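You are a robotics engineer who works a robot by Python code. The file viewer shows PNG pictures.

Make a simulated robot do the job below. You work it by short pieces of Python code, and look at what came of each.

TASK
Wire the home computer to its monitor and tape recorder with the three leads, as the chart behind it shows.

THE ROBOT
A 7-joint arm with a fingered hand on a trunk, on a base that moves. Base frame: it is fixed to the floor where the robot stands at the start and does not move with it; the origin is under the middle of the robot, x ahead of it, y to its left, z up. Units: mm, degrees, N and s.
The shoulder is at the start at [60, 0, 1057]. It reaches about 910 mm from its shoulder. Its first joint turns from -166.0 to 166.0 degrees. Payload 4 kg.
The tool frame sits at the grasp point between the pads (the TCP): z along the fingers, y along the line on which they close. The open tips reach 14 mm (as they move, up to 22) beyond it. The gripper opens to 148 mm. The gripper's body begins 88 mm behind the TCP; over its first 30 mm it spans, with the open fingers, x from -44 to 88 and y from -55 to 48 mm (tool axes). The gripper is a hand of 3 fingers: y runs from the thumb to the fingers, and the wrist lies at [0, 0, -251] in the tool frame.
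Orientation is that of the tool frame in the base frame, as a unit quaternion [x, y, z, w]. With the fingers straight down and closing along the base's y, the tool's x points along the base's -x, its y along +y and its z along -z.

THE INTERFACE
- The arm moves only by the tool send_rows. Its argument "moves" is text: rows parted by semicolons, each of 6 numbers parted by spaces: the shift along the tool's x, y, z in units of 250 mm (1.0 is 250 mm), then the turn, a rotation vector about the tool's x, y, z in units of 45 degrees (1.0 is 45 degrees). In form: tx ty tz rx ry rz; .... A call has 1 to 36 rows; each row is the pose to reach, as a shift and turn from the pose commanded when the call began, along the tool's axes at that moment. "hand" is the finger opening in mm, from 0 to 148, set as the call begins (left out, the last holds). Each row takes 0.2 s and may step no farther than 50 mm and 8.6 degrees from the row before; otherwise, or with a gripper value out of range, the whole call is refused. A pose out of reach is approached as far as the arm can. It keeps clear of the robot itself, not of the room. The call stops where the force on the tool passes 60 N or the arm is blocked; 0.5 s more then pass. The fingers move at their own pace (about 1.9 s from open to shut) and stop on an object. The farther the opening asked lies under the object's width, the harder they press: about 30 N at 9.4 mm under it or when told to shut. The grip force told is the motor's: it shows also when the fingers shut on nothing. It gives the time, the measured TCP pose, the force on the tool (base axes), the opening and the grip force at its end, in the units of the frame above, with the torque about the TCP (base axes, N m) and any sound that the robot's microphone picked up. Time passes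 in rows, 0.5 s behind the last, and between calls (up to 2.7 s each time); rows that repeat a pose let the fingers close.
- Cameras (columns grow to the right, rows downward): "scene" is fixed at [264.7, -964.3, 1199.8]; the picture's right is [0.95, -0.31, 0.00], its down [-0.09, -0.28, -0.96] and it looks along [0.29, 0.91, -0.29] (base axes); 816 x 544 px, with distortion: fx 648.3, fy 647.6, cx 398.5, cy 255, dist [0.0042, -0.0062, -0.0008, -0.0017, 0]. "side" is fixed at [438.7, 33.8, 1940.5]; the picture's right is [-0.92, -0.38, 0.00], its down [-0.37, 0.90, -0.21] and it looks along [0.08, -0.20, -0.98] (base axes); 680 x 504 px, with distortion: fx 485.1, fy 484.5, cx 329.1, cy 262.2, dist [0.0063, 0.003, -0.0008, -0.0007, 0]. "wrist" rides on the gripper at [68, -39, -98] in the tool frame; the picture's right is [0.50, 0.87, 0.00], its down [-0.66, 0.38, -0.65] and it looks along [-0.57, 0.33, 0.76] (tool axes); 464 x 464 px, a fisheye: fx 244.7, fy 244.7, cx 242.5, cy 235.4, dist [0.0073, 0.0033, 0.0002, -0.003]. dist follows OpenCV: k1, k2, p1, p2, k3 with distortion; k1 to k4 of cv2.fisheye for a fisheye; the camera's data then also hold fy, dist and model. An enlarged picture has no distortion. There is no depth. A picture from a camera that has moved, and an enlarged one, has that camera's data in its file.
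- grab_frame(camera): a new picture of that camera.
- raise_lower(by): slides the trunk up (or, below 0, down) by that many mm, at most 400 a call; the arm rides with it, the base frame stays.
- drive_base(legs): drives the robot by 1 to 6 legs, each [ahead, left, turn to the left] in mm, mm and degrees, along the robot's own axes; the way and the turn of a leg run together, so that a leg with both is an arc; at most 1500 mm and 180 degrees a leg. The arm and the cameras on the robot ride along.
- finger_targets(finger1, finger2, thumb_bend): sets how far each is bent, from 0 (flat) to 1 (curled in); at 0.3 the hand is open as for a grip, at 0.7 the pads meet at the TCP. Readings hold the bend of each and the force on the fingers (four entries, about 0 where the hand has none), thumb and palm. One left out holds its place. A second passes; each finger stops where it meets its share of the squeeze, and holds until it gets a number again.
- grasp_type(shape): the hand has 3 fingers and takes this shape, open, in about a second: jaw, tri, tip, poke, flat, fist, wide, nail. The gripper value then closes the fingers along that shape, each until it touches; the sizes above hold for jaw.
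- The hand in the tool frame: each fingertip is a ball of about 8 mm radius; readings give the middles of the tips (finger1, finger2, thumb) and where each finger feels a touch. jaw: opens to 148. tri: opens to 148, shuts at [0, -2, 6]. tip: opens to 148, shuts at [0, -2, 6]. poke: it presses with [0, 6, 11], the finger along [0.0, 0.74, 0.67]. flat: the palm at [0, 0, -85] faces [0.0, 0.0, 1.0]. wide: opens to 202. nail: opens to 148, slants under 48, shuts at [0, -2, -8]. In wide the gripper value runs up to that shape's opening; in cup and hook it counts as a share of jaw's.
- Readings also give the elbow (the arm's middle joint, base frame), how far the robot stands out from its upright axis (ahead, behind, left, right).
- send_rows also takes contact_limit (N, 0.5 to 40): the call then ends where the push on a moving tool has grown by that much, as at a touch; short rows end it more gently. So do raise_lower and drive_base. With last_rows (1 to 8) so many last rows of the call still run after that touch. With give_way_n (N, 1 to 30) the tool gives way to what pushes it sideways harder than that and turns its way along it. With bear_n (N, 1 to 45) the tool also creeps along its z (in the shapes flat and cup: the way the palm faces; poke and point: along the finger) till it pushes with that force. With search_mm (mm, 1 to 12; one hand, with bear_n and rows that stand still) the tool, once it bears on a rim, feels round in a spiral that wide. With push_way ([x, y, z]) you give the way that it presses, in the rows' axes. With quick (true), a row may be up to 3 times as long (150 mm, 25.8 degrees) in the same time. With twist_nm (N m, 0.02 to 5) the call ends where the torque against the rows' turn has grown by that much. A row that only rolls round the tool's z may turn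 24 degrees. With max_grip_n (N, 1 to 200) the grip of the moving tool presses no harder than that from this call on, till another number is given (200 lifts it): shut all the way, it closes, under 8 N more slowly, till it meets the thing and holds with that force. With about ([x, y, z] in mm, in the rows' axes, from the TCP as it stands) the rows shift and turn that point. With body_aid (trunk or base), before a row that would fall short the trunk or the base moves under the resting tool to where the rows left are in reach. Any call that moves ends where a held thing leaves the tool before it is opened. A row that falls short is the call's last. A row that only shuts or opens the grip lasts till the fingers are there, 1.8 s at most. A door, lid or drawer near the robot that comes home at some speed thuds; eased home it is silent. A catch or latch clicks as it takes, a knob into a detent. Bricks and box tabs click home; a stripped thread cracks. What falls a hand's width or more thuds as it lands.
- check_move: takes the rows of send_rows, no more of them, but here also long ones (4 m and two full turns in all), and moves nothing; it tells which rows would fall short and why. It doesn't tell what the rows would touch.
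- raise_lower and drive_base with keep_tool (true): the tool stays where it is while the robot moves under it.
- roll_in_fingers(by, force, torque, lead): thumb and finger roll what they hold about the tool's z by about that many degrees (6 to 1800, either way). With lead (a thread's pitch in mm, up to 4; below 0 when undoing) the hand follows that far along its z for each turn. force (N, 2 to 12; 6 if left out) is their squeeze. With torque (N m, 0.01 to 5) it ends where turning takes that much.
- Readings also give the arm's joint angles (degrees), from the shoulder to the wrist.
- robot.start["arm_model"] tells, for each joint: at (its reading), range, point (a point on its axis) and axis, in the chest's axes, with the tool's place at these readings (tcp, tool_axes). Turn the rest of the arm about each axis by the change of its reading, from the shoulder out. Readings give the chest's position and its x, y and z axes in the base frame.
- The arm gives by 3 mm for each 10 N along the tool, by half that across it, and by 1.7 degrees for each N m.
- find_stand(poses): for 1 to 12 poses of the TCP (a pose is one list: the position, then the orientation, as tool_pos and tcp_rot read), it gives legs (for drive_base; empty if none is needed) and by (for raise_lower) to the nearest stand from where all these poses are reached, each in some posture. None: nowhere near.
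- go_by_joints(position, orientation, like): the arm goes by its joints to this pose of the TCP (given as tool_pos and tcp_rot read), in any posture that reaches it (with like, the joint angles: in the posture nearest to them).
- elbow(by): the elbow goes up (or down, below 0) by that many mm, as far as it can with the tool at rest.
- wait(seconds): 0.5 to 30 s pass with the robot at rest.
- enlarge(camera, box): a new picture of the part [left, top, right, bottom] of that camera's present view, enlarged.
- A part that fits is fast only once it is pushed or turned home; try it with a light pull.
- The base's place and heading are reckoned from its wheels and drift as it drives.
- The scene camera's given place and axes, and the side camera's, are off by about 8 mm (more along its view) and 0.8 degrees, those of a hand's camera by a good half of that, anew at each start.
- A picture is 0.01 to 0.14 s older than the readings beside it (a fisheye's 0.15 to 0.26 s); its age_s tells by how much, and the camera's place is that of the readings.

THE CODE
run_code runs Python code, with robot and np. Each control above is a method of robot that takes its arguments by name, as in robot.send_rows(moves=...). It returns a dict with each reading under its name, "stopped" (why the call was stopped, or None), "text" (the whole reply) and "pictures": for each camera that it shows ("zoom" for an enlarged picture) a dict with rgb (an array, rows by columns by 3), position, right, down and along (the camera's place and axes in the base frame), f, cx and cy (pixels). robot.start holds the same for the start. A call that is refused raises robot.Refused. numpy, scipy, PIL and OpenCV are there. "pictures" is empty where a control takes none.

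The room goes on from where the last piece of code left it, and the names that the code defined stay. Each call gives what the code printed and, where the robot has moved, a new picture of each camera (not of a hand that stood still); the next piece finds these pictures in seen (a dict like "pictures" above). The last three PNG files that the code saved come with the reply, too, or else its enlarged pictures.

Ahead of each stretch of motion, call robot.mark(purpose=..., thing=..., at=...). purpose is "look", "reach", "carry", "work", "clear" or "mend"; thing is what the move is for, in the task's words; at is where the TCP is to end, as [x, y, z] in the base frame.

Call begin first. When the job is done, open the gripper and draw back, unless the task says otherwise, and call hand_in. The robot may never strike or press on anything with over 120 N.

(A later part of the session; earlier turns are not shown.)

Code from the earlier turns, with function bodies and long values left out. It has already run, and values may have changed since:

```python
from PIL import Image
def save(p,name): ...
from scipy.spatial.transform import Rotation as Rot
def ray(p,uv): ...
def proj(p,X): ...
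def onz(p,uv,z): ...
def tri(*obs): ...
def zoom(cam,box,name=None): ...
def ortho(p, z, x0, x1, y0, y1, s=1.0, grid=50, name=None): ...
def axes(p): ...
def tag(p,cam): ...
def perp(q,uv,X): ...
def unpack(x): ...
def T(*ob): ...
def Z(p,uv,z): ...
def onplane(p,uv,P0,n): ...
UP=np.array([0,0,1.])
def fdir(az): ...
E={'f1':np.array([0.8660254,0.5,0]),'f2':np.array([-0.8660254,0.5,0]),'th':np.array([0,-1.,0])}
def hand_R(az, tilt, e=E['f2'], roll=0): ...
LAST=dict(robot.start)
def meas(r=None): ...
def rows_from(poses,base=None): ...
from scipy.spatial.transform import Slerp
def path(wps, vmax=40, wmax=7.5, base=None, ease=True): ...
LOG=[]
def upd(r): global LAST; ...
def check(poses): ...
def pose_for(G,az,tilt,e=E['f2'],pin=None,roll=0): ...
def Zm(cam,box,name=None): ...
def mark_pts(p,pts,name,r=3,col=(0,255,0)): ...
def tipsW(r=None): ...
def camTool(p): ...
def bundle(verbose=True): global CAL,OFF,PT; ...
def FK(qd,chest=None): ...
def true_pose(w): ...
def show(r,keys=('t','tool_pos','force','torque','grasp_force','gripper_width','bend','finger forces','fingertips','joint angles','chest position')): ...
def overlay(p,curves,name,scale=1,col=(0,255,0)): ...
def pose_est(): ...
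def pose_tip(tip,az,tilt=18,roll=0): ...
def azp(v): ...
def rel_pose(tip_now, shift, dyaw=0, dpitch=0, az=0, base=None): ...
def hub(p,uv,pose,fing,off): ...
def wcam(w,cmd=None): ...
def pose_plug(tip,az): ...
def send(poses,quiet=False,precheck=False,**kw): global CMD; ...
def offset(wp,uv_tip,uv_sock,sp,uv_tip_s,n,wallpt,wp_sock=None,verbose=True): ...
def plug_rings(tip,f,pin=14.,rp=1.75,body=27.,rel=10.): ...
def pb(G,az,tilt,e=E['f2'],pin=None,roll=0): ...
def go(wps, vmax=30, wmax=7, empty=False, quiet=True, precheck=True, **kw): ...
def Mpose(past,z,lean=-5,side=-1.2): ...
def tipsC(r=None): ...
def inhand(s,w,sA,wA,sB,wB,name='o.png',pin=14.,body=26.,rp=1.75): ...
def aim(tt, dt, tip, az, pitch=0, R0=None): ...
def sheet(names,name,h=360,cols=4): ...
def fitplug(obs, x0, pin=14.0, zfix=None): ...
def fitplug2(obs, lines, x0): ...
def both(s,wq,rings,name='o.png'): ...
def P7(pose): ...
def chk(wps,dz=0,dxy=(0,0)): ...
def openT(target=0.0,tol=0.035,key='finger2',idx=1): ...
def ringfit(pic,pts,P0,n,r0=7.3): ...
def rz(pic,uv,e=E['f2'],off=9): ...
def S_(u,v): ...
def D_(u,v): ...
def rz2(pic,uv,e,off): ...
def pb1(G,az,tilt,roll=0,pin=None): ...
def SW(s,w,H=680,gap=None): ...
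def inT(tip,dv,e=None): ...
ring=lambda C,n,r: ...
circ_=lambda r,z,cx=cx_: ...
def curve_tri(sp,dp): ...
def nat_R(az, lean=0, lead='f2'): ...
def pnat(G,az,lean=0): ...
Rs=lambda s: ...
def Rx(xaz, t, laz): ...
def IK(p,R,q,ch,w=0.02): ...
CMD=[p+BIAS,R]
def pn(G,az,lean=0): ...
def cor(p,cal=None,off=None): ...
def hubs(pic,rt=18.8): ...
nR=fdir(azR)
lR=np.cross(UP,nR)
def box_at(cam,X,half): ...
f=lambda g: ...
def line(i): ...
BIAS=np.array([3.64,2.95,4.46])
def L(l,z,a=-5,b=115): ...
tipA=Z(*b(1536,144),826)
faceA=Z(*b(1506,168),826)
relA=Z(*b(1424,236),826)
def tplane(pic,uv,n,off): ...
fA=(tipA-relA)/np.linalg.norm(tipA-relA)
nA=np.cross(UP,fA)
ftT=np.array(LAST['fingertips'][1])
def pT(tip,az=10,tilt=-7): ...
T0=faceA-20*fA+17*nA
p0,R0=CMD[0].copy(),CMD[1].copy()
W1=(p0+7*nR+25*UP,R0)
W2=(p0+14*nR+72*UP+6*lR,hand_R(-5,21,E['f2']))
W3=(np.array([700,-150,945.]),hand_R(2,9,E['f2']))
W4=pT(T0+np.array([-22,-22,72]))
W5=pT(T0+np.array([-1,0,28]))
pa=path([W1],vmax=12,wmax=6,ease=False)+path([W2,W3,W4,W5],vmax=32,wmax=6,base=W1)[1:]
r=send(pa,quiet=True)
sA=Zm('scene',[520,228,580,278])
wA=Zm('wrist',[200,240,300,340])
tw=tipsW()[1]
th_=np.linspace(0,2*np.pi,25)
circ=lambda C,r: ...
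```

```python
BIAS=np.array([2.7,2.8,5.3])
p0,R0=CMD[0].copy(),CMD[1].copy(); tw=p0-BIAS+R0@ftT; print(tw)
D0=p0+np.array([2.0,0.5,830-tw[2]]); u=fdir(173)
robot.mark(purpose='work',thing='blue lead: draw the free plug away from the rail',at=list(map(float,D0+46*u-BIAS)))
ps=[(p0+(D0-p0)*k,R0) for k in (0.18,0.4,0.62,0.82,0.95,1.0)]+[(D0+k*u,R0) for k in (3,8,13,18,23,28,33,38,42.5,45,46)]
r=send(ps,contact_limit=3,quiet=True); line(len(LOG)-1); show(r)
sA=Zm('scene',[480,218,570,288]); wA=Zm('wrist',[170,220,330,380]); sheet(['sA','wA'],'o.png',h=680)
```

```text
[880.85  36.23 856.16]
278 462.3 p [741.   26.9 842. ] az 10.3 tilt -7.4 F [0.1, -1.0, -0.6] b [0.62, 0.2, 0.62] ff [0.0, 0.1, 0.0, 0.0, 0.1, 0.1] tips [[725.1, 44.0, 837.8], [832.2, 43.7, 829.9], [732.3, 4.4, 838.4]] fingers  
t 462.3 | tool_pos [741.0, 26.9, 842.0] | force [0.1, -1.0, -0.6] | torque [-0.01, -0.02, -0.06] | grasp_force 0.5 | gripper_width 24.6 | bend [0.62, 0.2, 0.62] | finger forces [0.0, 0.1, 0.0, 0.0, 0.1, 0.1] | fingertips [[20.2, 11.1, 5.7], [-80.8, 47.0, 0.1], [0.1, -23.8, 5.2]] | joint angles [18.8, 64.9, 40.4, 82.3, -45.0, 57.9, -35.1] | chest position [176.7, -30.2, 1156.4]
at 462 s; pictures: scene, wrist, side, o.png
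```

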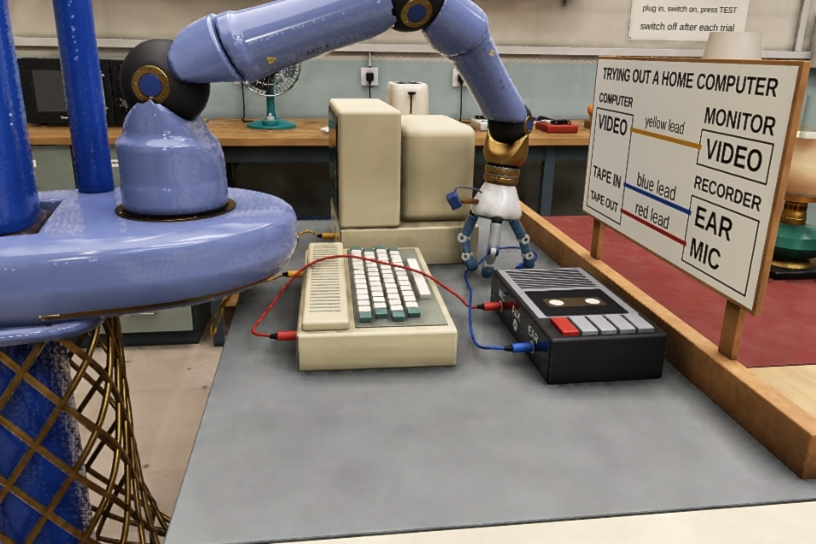

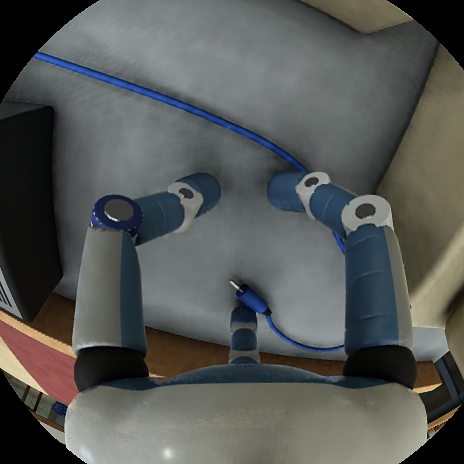

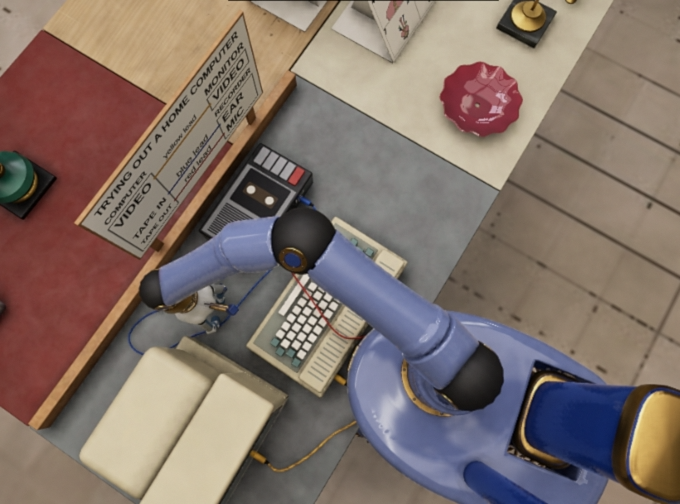

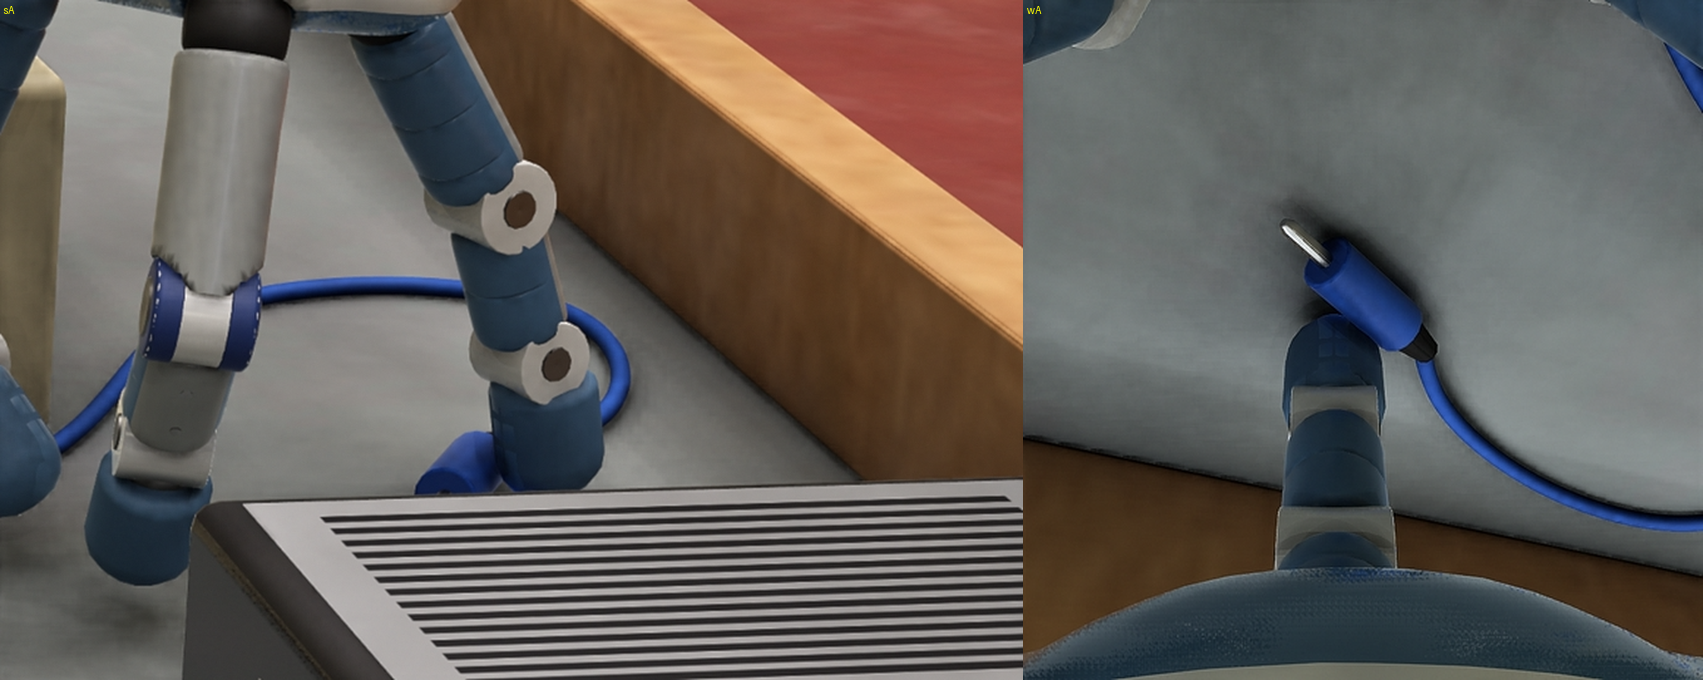

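```python
a,b=SW(sA,wA)
tipA=Z(*b(1284,222),826); faceA=Z(*b(1326,263),826); relA=Z(*b(1430,355),826); print(tipA,faceA,relA,azp(tipA-relA),np.linalg.norm(tipA-relA))
fA=(tipA-relA)/np.linalg.norm(tipA-relA); azA=azp(fA)[0]
both(sA,wA,plug_rings(tipA,fA),'o2.png')
GA=faceA-14.5*fA
H=pn(np.array([GA[0],GA[1],828+32]),azA)
p0,R0=CMD[0].copy(),CMD[1].copy()
L1=(p0+np.array([6,-2,18.]),R0); L2=(p0+np.array([38,-4,48.]),hand_R(0,-4,E['f2']))
L3=(H[0]+np.array([-14,-8,26.]),nat_R(azA+40))
pa=path([L1,L2,L3,H],vmax=25,wmax=7.5); print(len(pa),robot.check_move(moves=rows_from(pa))['text'][:300])
```

```text
[799.  28. 826.] [808.6  37.9 826. ] [832.3  65.1 826. ] (np.float64(-131.91), np.float64(0.0)) 49.85278327235097
19 every row is in reach
fingertips at the last pose, as now bent (base frame): [[841.0, 54.0, 847.0], [800.0, -45.0, 853.0], [802.0, 62.0, 847.0]]
at 462 s; pictures: scene, wrist, side, o2.png
```

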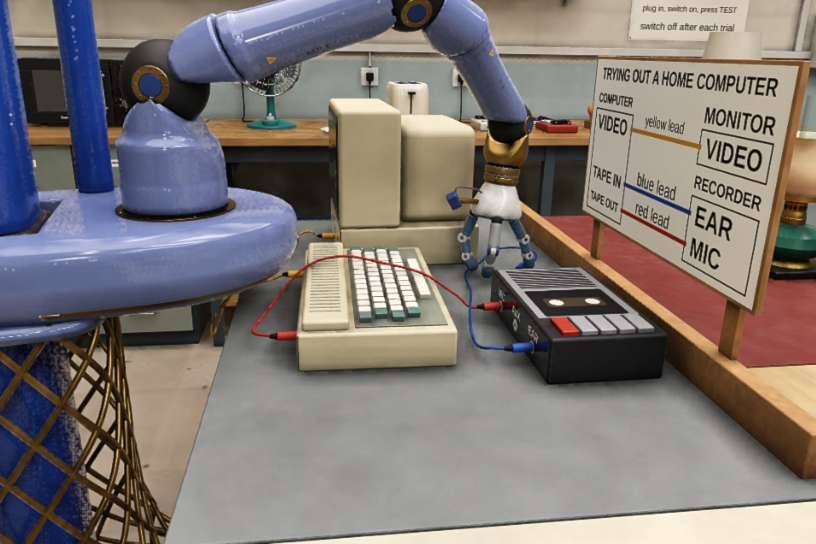

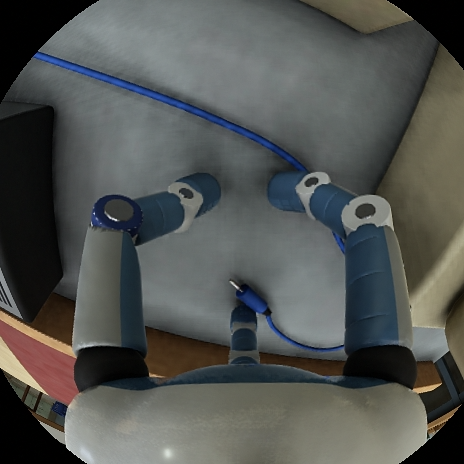

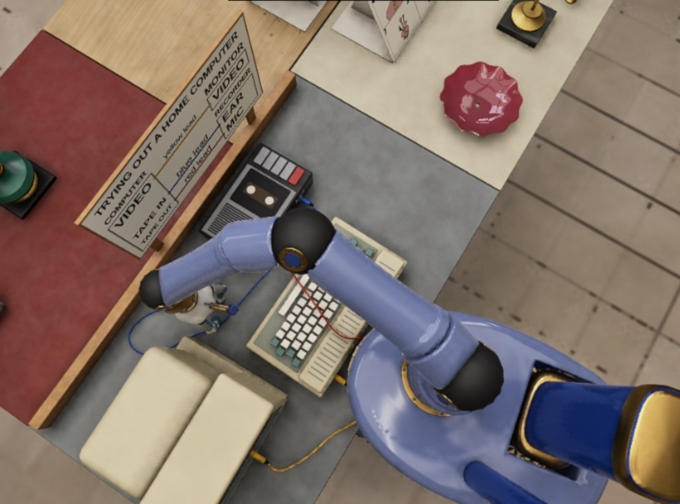

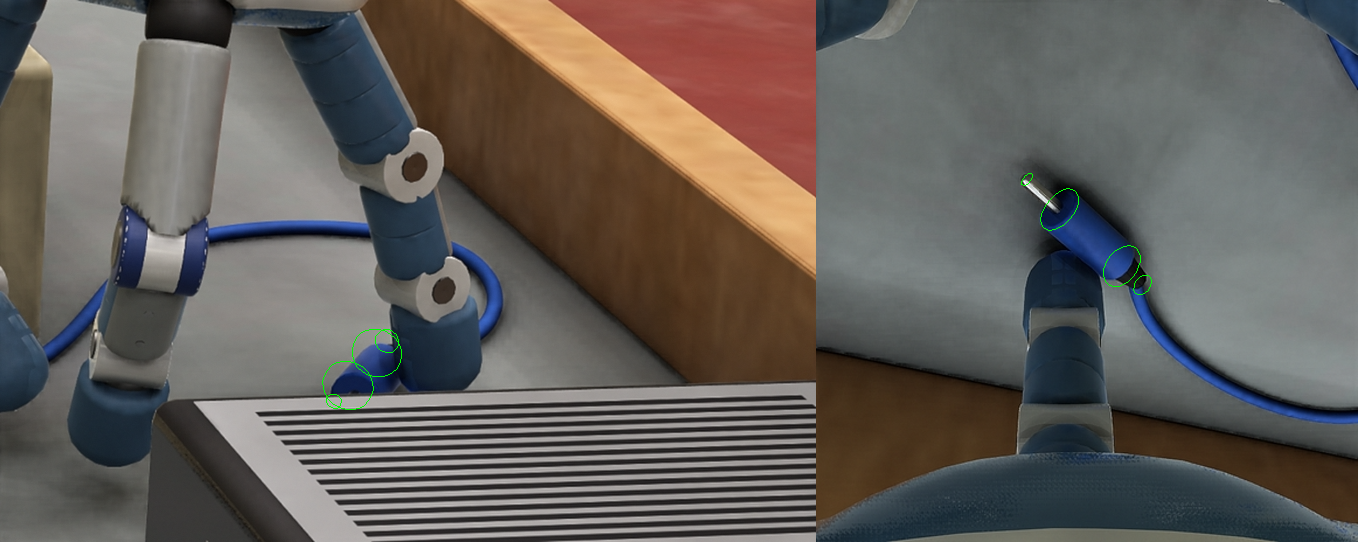

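```python
robot.mark(purpose='reach',thing='blue lead: free plug',at=list(map(float,H[0]-BIAS)))
r=send(path([L1,L2],vmax=22,wmax=7,ease=False),quiet=True)
r=go([L3,H],vmax=14,wmax=7.5,hand=23,empty=True); line(len(LOG)-1); show(r); print('bias',CMD[0]-meas()[0])
sA=Zm('scene',[490,228,560,288]); wA=Zm('wrist',[170,130,330,290]); both(sA,wA,plug_rings(tipA,fA),'o.png')
```

```text
280 466.8 p [818.8  46.1 851.7] az -102.0 tilt 0.0 F [0.4, -0.2, -0.5] b [0.69, 0.69, 0.57] ff [0.1, 0.0, 0.0, 0.1, 0.0, 0.0] tips [[837.9, 51.9, 859.8], [814.9, 26.6, 859.6], [802.9, 59.8, 859.7]] nail  
t 466.8 | tool_pos [818.8, 46.1, 851.7] | force [0.4, -0.2, -0.5] | torque [-0.03, -0.01, 0.04] | grasp_force 0.0 | gripper_width 23.5 | bend [0.69, 0.69, 0.57] | finger forces [0.1, 0.0, 0.0, 0.1, 0.0, 0.0] | fingertips [[17.1, 10.3, -8.1], [-17.1, 10.2, -7.9], [-0.5, -21.0, -8.0]] | joint angles [3.4, 63.9, 19.4, 66.9, -22.0, 52.7, 61.8] | chest position [176.4, -30.5, 1154.5]
bias [5.31 2.59 5.6 ]
at 467 s; pictures: scene, wrist, side, o.png
```

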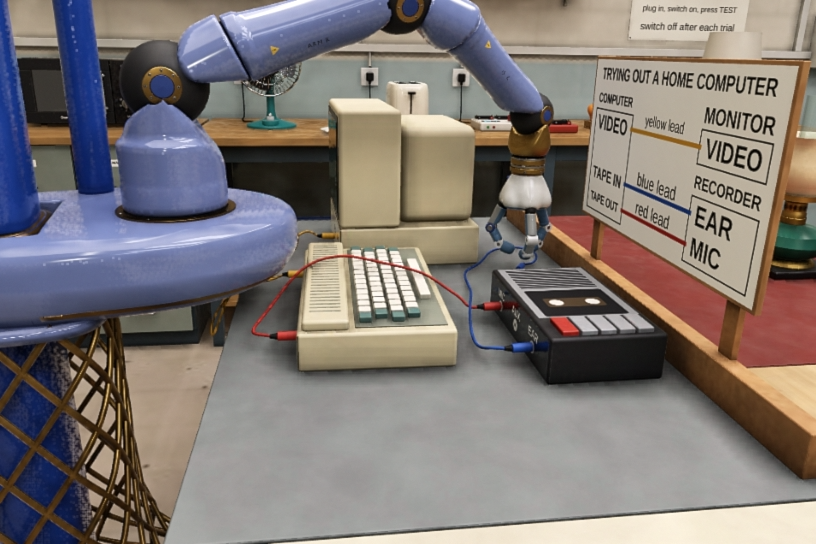

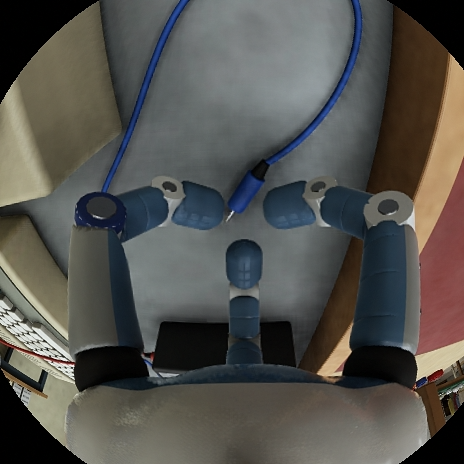

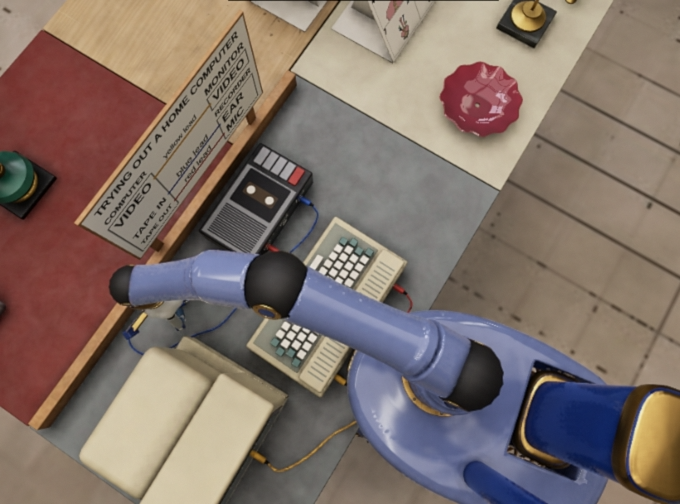

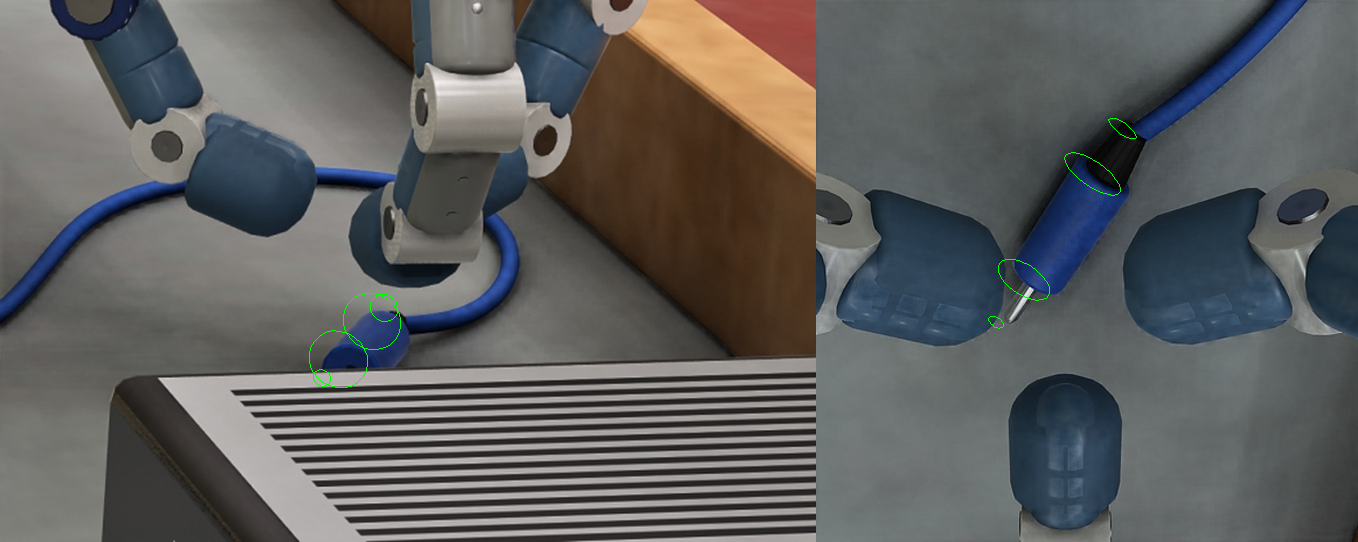

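```python
k=wA['rgb'].shape[0]/542; ox=816
wv=lambda u,v:(wA,((u-ox+.5)*k-.5,(v+.5)*k-.5))
pm,Rm=wA['tool']; zt=826+(pm[2]-(CMD[0][2]-5.3))
t_=Z(*wv(1008,323),zt); f_=Z(*wv(1035,279),zt); r_=Z(*wv(1134,131),zt)
off=CMD[0]-pm; print(t_,f_,r_,azp(t_-r_),np.linalg.norm(t_-r_),off)
fA=(t_-r_)/np.linalg.norm(t_-r_); azA=azp(fA)[0]
BIAS=np.array([off[0],off[1],5.3]); GA=r_+(10+12.5)*fA; print(GA,(f_-GA)@fA)
D1=pn(np.array([GA[0],GA[1],828+16]),azA); D2=pn(np.array([GA[0],GA[1],828+3]),azA)
robot.mark(purpose='reach',thing='blue lead: free plug',at=list(map(float,D2[0]-BIAS)))
ps=path([D1,D2],vmax=6,wmax=3,ease=False)+[(D2[0]-k*UP,D2[1]) for k in (1.2,2.2,3.2,4.2,5.2)]
r=send(ps,contact_limit=2,quiet=True); line(len(LOG)-1); show(r)
wA=Zm('wrist',[170,150,330,310]); sA=Zm('scene',[490,228,560,288]); sheet(['sA','wA'],'o.png',h=560)
```

```text
[802.1  27.9 825.7] [810.5  37.8 825.7] [835.   64.9 825.7] (np.float64(-131.64), np.float64(0.0)) 49.511715785256314 [5.31 2.59 5.6 ]
[820.05  48.09 825.7 ] 14.031757611571463
t 469.7 | tool_pos [823.4, 45.1, 819.8] | force [0.2, 0.1, 0.6] | torque [0.0, 0.03, 0.04] | grasp_force 0.0 | gripper_width 23.5 | bend [0.69, 0.69, 0.57] | finger forces [0.0, 0.3, 0.1, 0.1, 0.0, 0.1] | fingertips [[17.1, 10.3, -8.1], [-17.1, 10.2, -7.9], [-0.5, -21.0, -8.0]] | joint angles [2.8, 68.4, 18.5, 63.7, -22.2, 51.3, 61.1] | chest position [176.6, -30.6, 1154.4]
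    touch: [-, [-14.8, 9.3, -0.9], -]
    stopped in row 10: the force on the tool changed by as much as was asked; the commanded pose now lies on the row's line, as far along as the tool got
281 469.7 p [823.4  45.1 819.8] az -101.9 tilt 0.0 F [0.2, 0.1, 0.6] b [0.69, 0.69, 0.57] ff [0.0, 0.3, 0.1, 0.1, 0.0, 0.1] tips [[842.5, 50.9, 827.9], [819.6, 25.6, 827.7], [807.4, 58.8, 827.8]] nail stopped in row 10: the force o 
t 469.7 | tool_pos [823.4, 45.1, 819.8] | force [0.2, 0.1, 0.6] | torque [0.0, 0.03, 0.04] | grasp_force 0.0 | gripper_width 23.5 | bend [0.69, 0.69, 0.57] | finger forces [0.0, 0.3, 0.1, 0.1, 0.0, 0.1] | fingertips [[17.1, 10.3, -8.1], [-17.1, 10.2, -7.9], [-0.5, -21.0, -8.0]] | joint angles [2.8, 68.4, 18.5, 63.7, -22.2, 51.3, 61.1] | chest position [176.6, -30.6, 1154.4]
    touch: [-, [-14.8, 9.3, -0.9], -]
    stopped in row 10: the force on the tool changed by as much as was asked; the commanded pose now lies on the row's line, as far along as the tool got
at 470 s; pictures: scene, wrist, side, o.png
```

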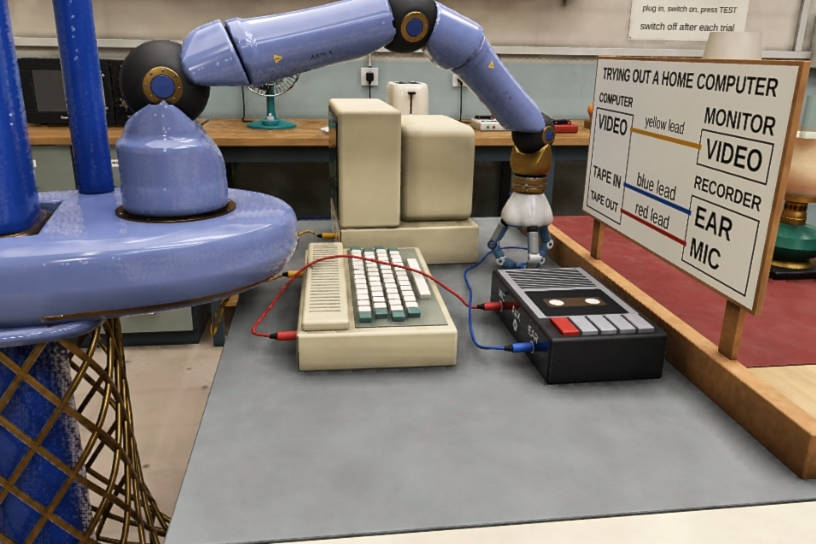

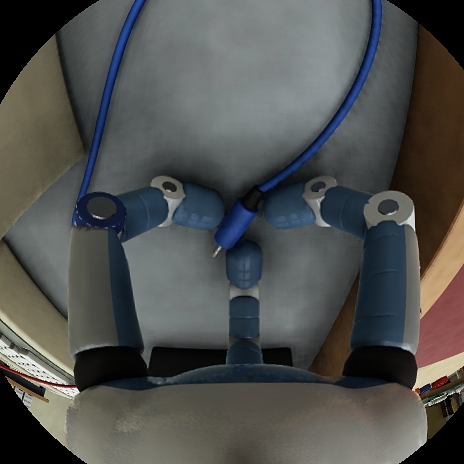

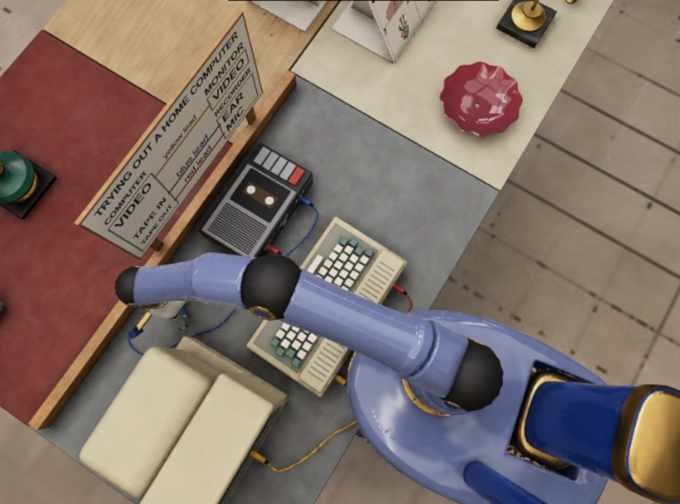

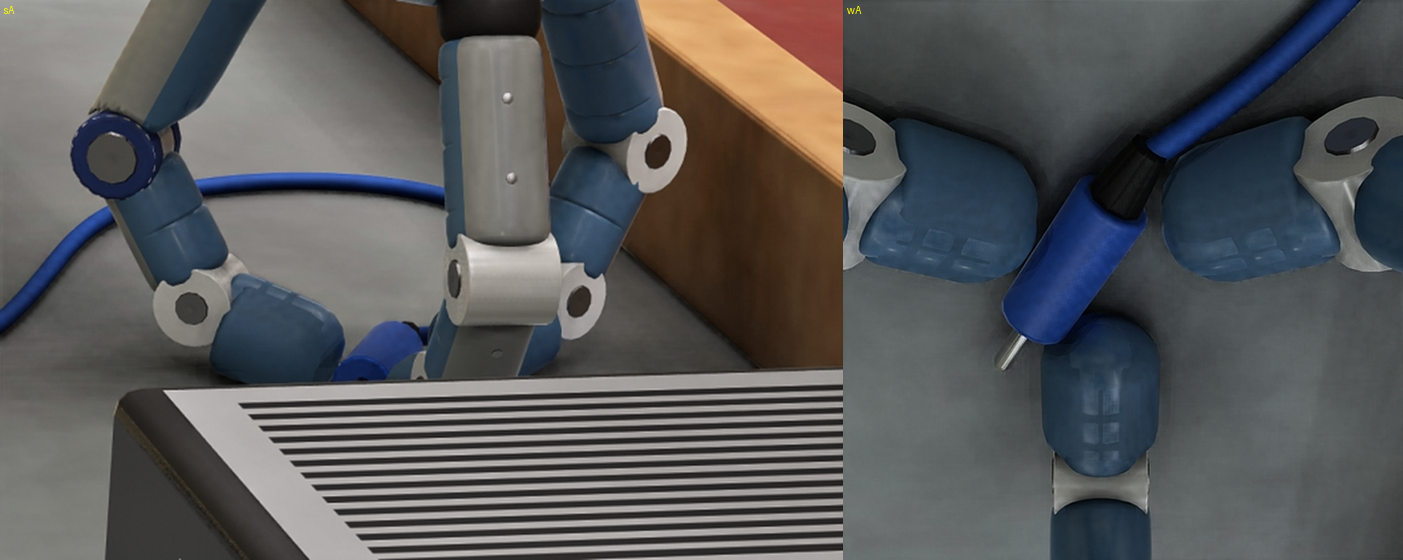

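```python
robot.mark(purpose='reach',thing='blue lead: free plug',at=list(map(float,CMD[0]-BIAS)))
r=send([tuple(CMD)]*4,hand=0,max_grip_n=8,bear_n=3,push_way=[0,0,1],quiet=True); line(len(LOG)-1); show(r)
print('CMD-meas',CMD[0]-meas()[0])
wA=Zm('wrist',[170,150,330,310]); sA=Zm('scene',[490,228,560,288]); sheet(['sA','wA'],'o.png',h=560)
```

```text
282 471.7 p [824.7  46.2 818.5] az -101.9 tilt -0.1 F [-0.6, 0.8, 3.3] b [0.72, 0.73, 0.59] ff [5.8, 3.4, 0.0, 0.0, 8.7, 0.0] tips [[837.9, 50.7, 828.0], [823.2, 34.3, 828.9], [812.6, 56.0, 827.4]] nail  
t 471.7 | tool_pos [824.7, 46.2, 818.5] | force [-0.6, 0.8, 3.3] | torque [0.03, 0.0, 0.02] | grasp_force 7.8 | gripper_width 15.0 | bend [0.72, 0.73, 0.59] | finger forces [5.8, 3.4, 0.0, 0.0, 8.7, 0.0] | fingertips [[12.2, 6.8, -9.5], [-9.8, 6.8, -10.4], [-0.8, -15.6, -8.9]] | joint angles [2.8, 68.6, 18.5, 63.3, -22.2, 51.3, 61.0] | chest position [176.3, -30.6, 1154.5]
    mean force: [-0.47, -0.14, 3.93]
    touch: [[8.7, 3.4, -8.1], [-8.6, 1.4, -8.1], [-0.5, -9.9, -7.8]]
CMD-meas [5.31 2.59 5.3 ]
at 472 s; pictures: scene, wrist, side, o.png
```

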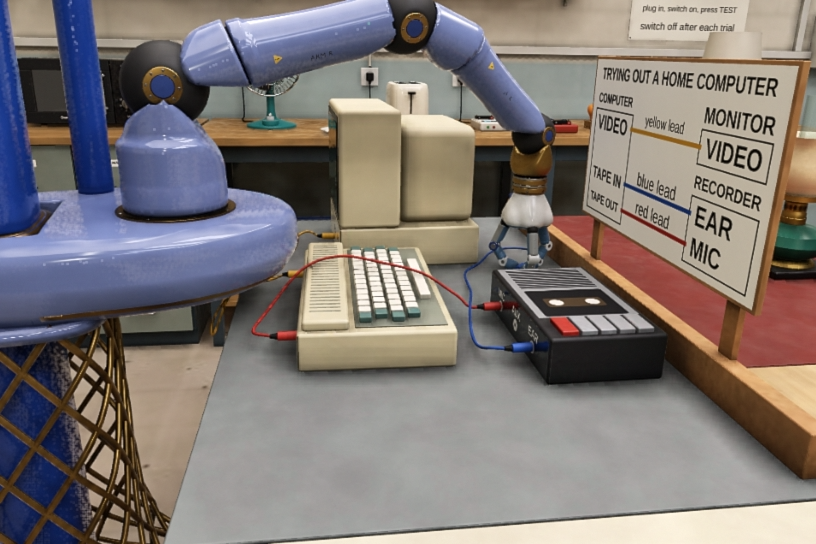

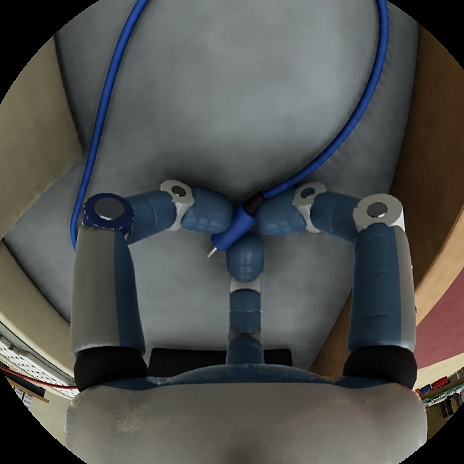

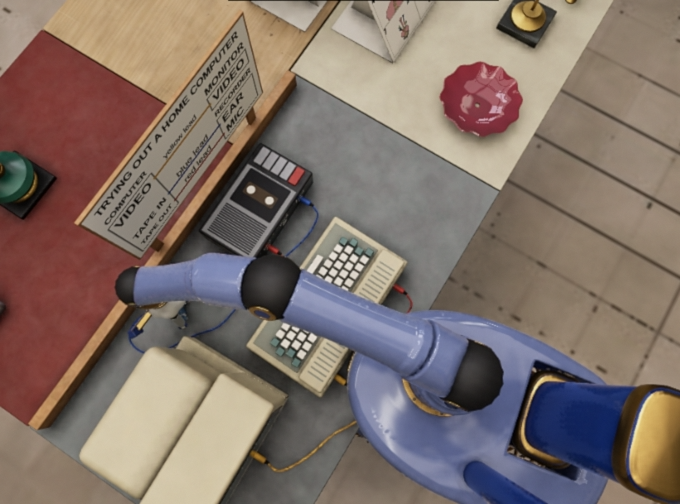

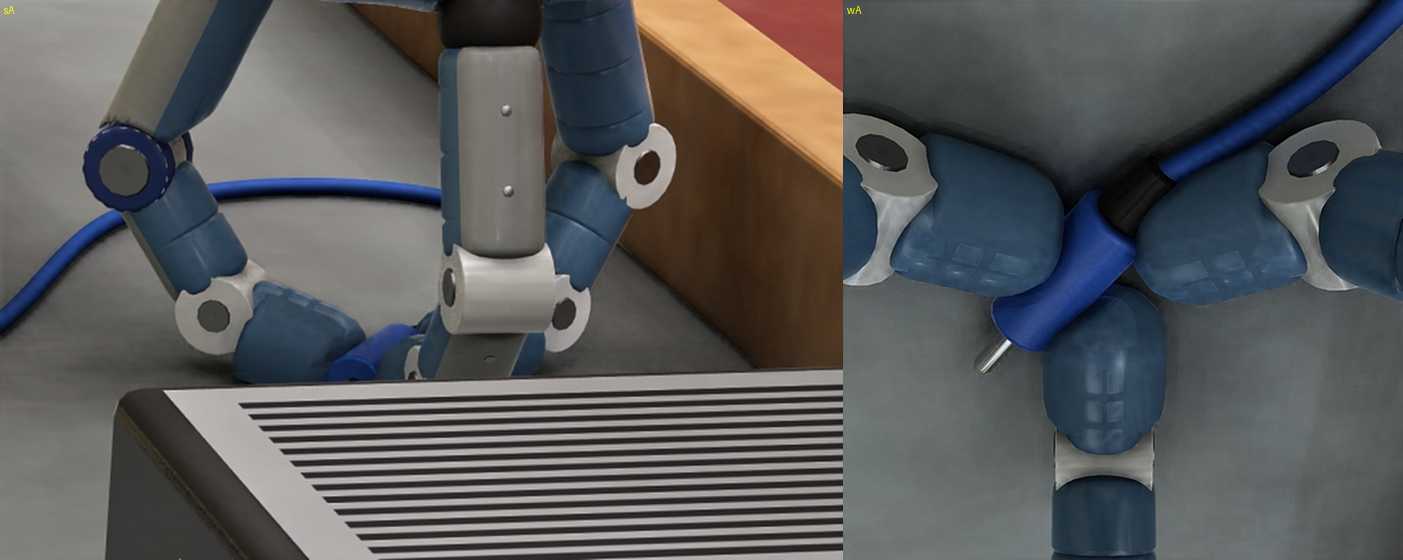

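```python
st=robot.start['pictures']; print(st.keys())
d0=tag(dict(st['side']),'side'); d1=tag(robot.grab_frame(camera='side')['pictures']['side'],'side')
def crop(p,box,k=5):
    return Image.fromarray(np.asarray(p['rgb']).astype(np.uint8)).crop(box).resize(((box[2]-box[0])*k,(box[3]-box[1])*k),Image.BICUBIC)
bx=(185,130,345,290); A_,B_=crop(d0,bx),crop(d1,bx); im=Image.new('RGB',(1600,800)); im.paste(A_,(0,0)); im.paste(B_,(800,0)); im.save('o.png')
```

```text
dict_keys(['scene', 'wrist', 'side'])
at 472 s; pictures: o.png
```

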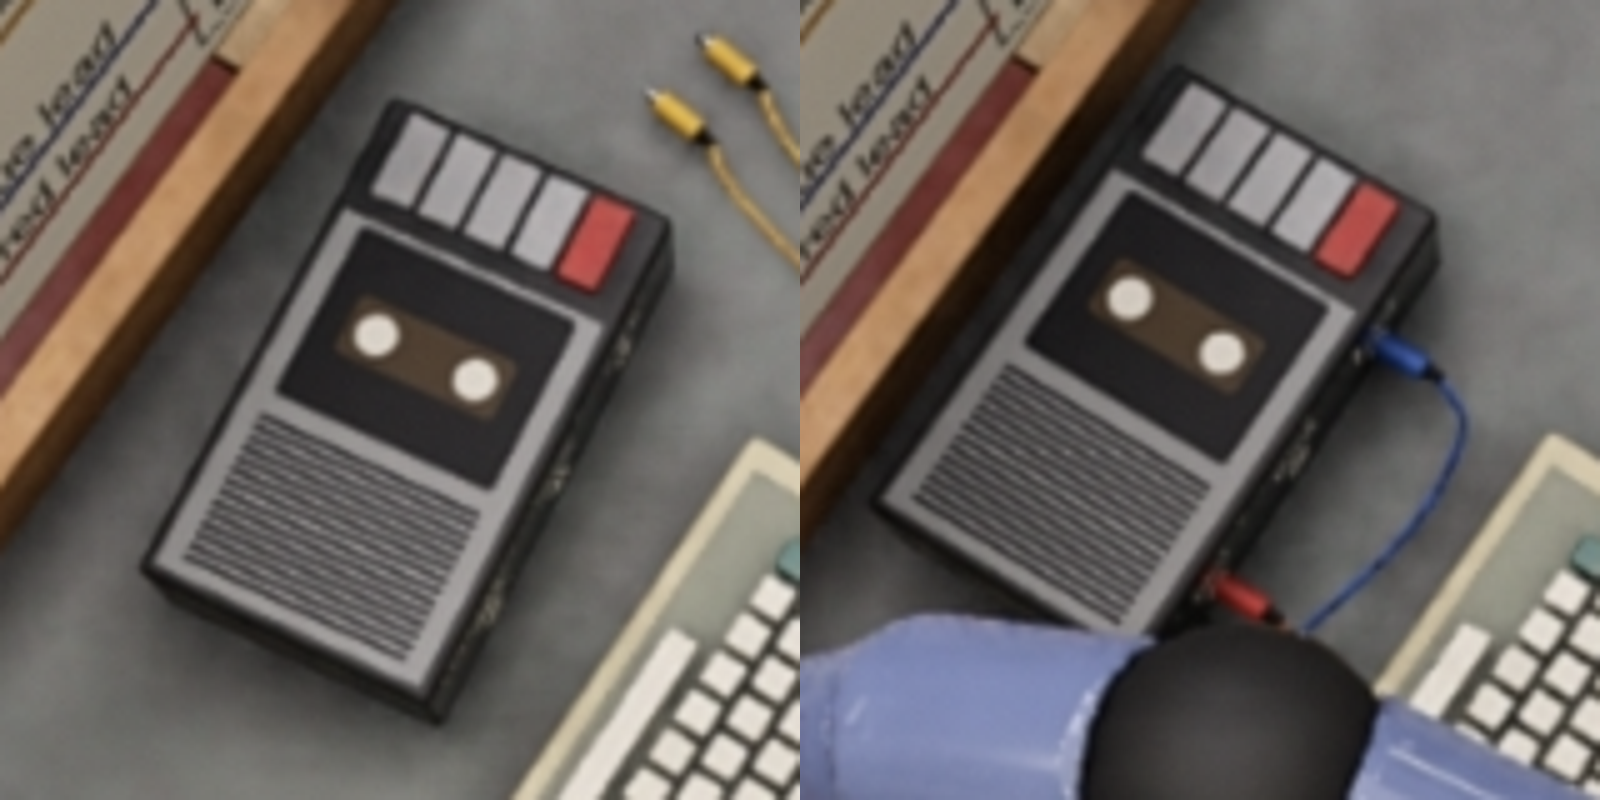

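```python
f0=lambda u,v:(d0,(185+(u+.5)/5-.5,130+(v+.5)/5-.5)); f1=lambda u,v:(d1,(185+(u-800+.5)/5-.5,130+(v+.5)/5-.5))
c0=np.array([Z(*f0(*uv),882) for uv in [(392,99),(672,217),(428,700),(141,566)]]); c1=np.array([Z(*f1(*uv),882) for uv in [(1174,65),(1440,212),(1141,655),(870,502)]])
print(c0,c1,c1-c0,'centre',np.linalg.norm((c1[[1,3]].mean(0)-c0[[1,3]].mean(0))),'turn',azp(c1[3]-c1[0])[0]-azp(c0[3]-c0[0])[0])
print(np.linalg.norm(c1-c0,axis=1))
```

```text
[[ 779.  -358.6  882. ]
 [ 633.7 -353.4  882. ]
 [ 646.6  -99.3  882. ]
 [ 791.8 -107.1  882. ]] [[ 793.9 -371.3  882. ]
 [ 648.5 -350.1  882. ]
 [ 691.1 -103.5  882. ]
 [ 834.6 -122.2  882. ]] [[ 14.9 -12.7   0. ]
 [ 14.8   3.3   0. ]
 [ 44.5  -4.2   0. ]
 [ 42.8 -15.1   0. ]] centre 29.398129192178153 turn -6.3700000000000045
[19.58 15.16 44.7  45.39]
at 472 s; pictures: none, as the robot has not moved
```

```python
BIAS=np.array([4.2,2.7,5.3])
p0,R0=CMD[0].copy(),CMD[1].copy()
GS=np.array([768,-30,828.])
C1=(p0+7*UP,R0); C2=pn(np.array([806,22,838.]),-100); C3=pn(np.array([780,-16,838.]),-42); C4=pn(GS+4.5*UP,-3)
robot.mark(purpose='carry',thing='blue lead: free plug, to the open patch for the tilted grip',at=list(map(float,C4[0]-BIAS-4.5*UP)))
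pa=[(p0+3*UP,R0)]+path([C2,C3,C4],vmax=16,wmax=7.5,base=C1); pa=pa[:1]+[C1]+pa[1:]
print(len(pa)); r=send(pa,quiet=True,precheck=True); line(len(LOG)-1); show(r)
r=send([(C4[0]-k*UP,C4[1]) for k in (1.5,3,4,5,6,7)],contact_limit=2,quiet=True); line(len(LOG)-1)
wA=Zm('wrist',[150,130,350,330]); sA=Zm('scene',[460,228,560,298]); sheet(['sA','wA'],'o.png',h=560)
```

```text
22
283 476.5 p [767.4 -27.3 824.1] az 27.5 tilt -0.1 F [-0.7, 0.3, 0.5] b [0.72, 0.73, 0.59] ff [5.4, 3.8, 0.1, 0.0, 8.5, 0.0] tips [[755.5, -20.0, 833.6], [778.3, -22.1, 832.6], [767.3, -42.8, 832.9]] nail  
t 476.5 | tool_pos [767.4, -27.3, 824.1] | force [-0.7, 0.3, 0.5] | torque [0.03, 0.0, 0.0] | grasp_force 7.8 | gripper_width 14.4 | bend [0.72, 0.73, 0.59] | finger forces [5.4, 3.8, 0.1, 0.0, 8.5, 0.0] | fingertips [[12.2, 6.8, -9.5], [-10.6, 5.7, -8.5], [-0.6, -15.5, -8.8]] | joint angles [26.3, 66.3, 41.3, 84.4, -52.2, 49.8, -53.8] | chest position [176.0, -31.1, 1155.6]
    touch: [[10.3, 1.7, -8.7], [-10.0, 0.1, -6.2], [-0.9, -10.6, -8.0]]
t 478.3 | tool_pos [766.9, -27.0, 819.4] | force [-0.7, 0.3, -0.8] | torque [-0.02, 0.0, -0.02] | grasp_force 8.1 | gripper_width 14.7 | bend [0.72, 0.73, 0.59] | finger forces [5.5, 3.9, 0.0, 0.0, 8.5, 0.0] | fingertips [[12.2, 6.8, -9.5], [-10.6, 5.7, -8.5], [-0.6, -15.5, -8.8]] | joint angles [26.1, 66.6, 40.9, 84.4, -52.4, 49.5, -53.6] | chest position [176.0, -31.1, 1155.5]
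    touch: [[8.4, 1.9, -7.8], [-9.6, -0.3, -7.1], [-1.2, -9.8, -7.2]]
    stopped in row 6: the force on the tool changed by as much as was asked; the commanded pose now lies on the row's line, as far along as the tool got
284 478.3 p [766.9 -27.  819.4] az 27.4 tilt -0.1 F [-0.7, 0.3, -0.8] b [0.72, 0.73, 0.59] ff [5.5, 3.9, 0.0, 0.0, 8.5, 0.0] tips [[755.0, -19.6, 828.9], [777.8, -21.8, 827.9], [766.8, -42.5, 828.2]] nail stopped in row 6: the force on
at 478 s; pictures: scene, wrist, side, o.png
```

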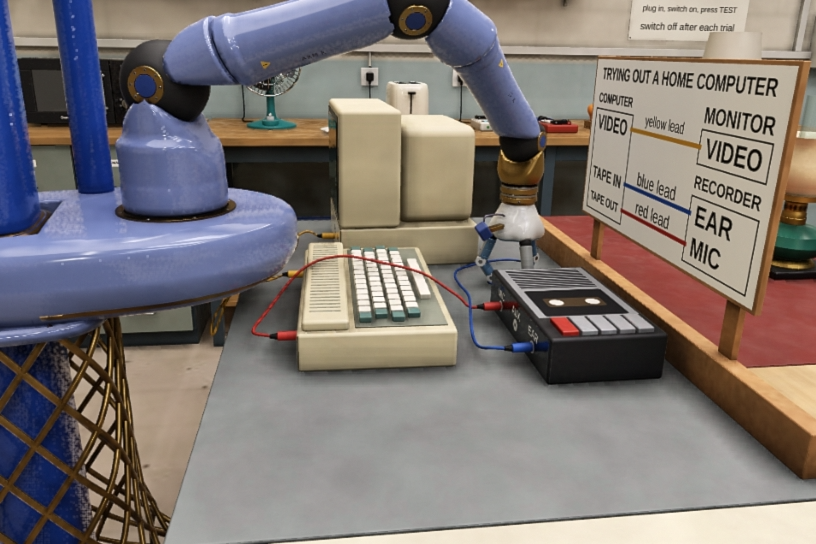

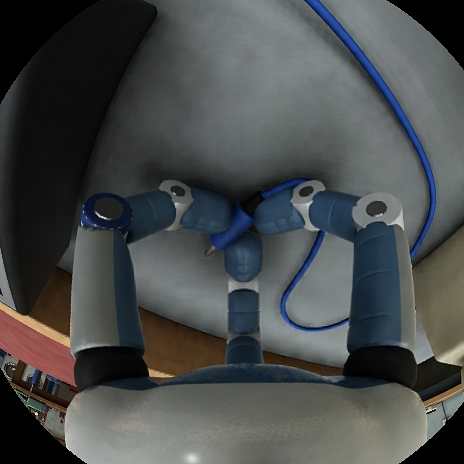

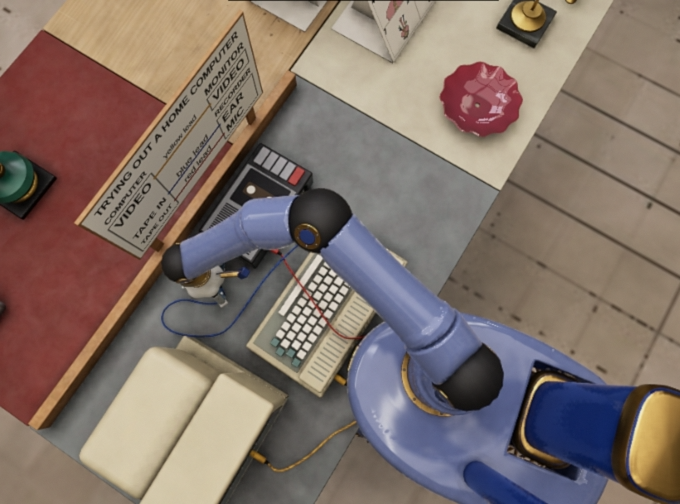

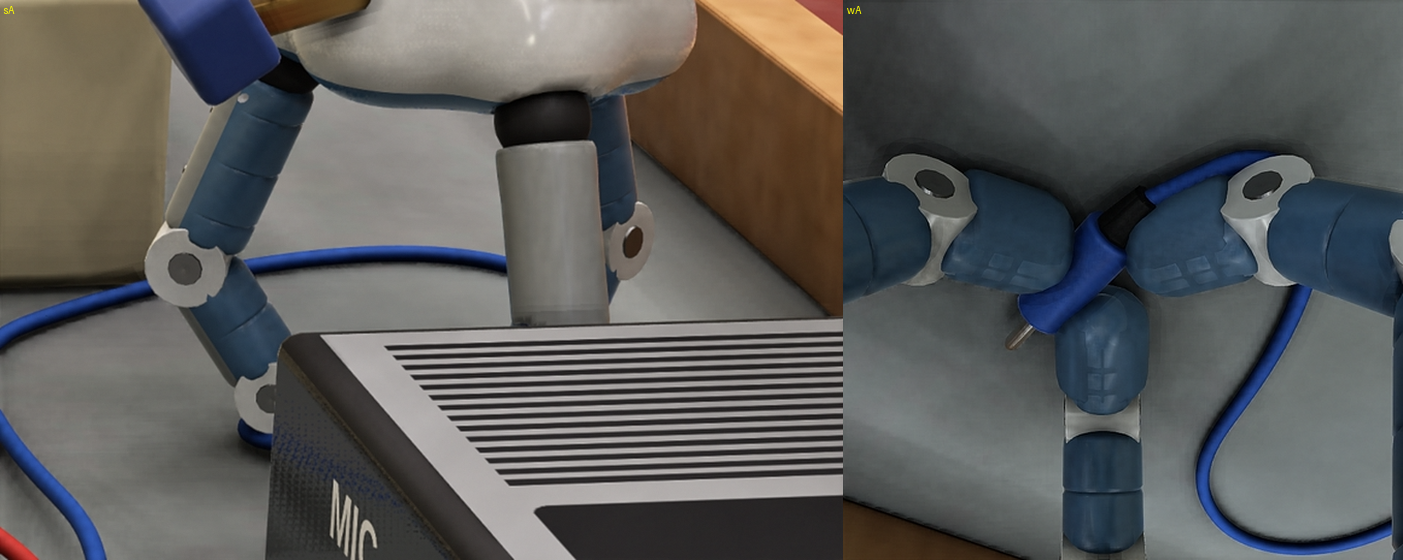

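```python
p0,R0=CMD[0].copy(),CMD[1].copy(); zc=p0[2]
GS=np.array([812,-46,828.]); C5=pn(GS,-6); C5[0][2]=zc
robot.mark(purpose='carry',thing='blue lead: free plug, to the open patch for the tilted grip',at=list(map(float,C5[0]-BIAS)))
m=lambda k,dz:(p0+(C5[0]-p0)*k+dz*UP,Slerp([0,1],Rot.from_matrix([R0,C5[1]]))([k])[0].as_matrix())
pa=[m(0.04,2),m(0.2,3),m(0.42,3),m(0.64,3),m(0.84,3),m(0.96,2.2),m(1,1.4),m(1,0.9)]
r=send(pa,quiet=True,precheck=True); line(len(LOG)-1)
dA=Zm('side',[135,245,255,345]); wA=Zm('wrist',[130,110,370,350]); sheet(['wA','dA'],'o.png',h=620)
```

```text
285 480.0 p [811.2 -43.1 820.6] az 24.5 tilt -0.1 F [-0.2, -0.3, -0.7] b [0.72, 0.73, 0.59] ff [5.5, 3.9, 0.0, 0.1, 8.5, 0.0] tips [[799.7, -35.2, 830.1], [822.3, -38.4, 829.1], [810.3, -58.6, 829.4]] nail
at 480 s; pictures: scene, wrist, side, o.png
```

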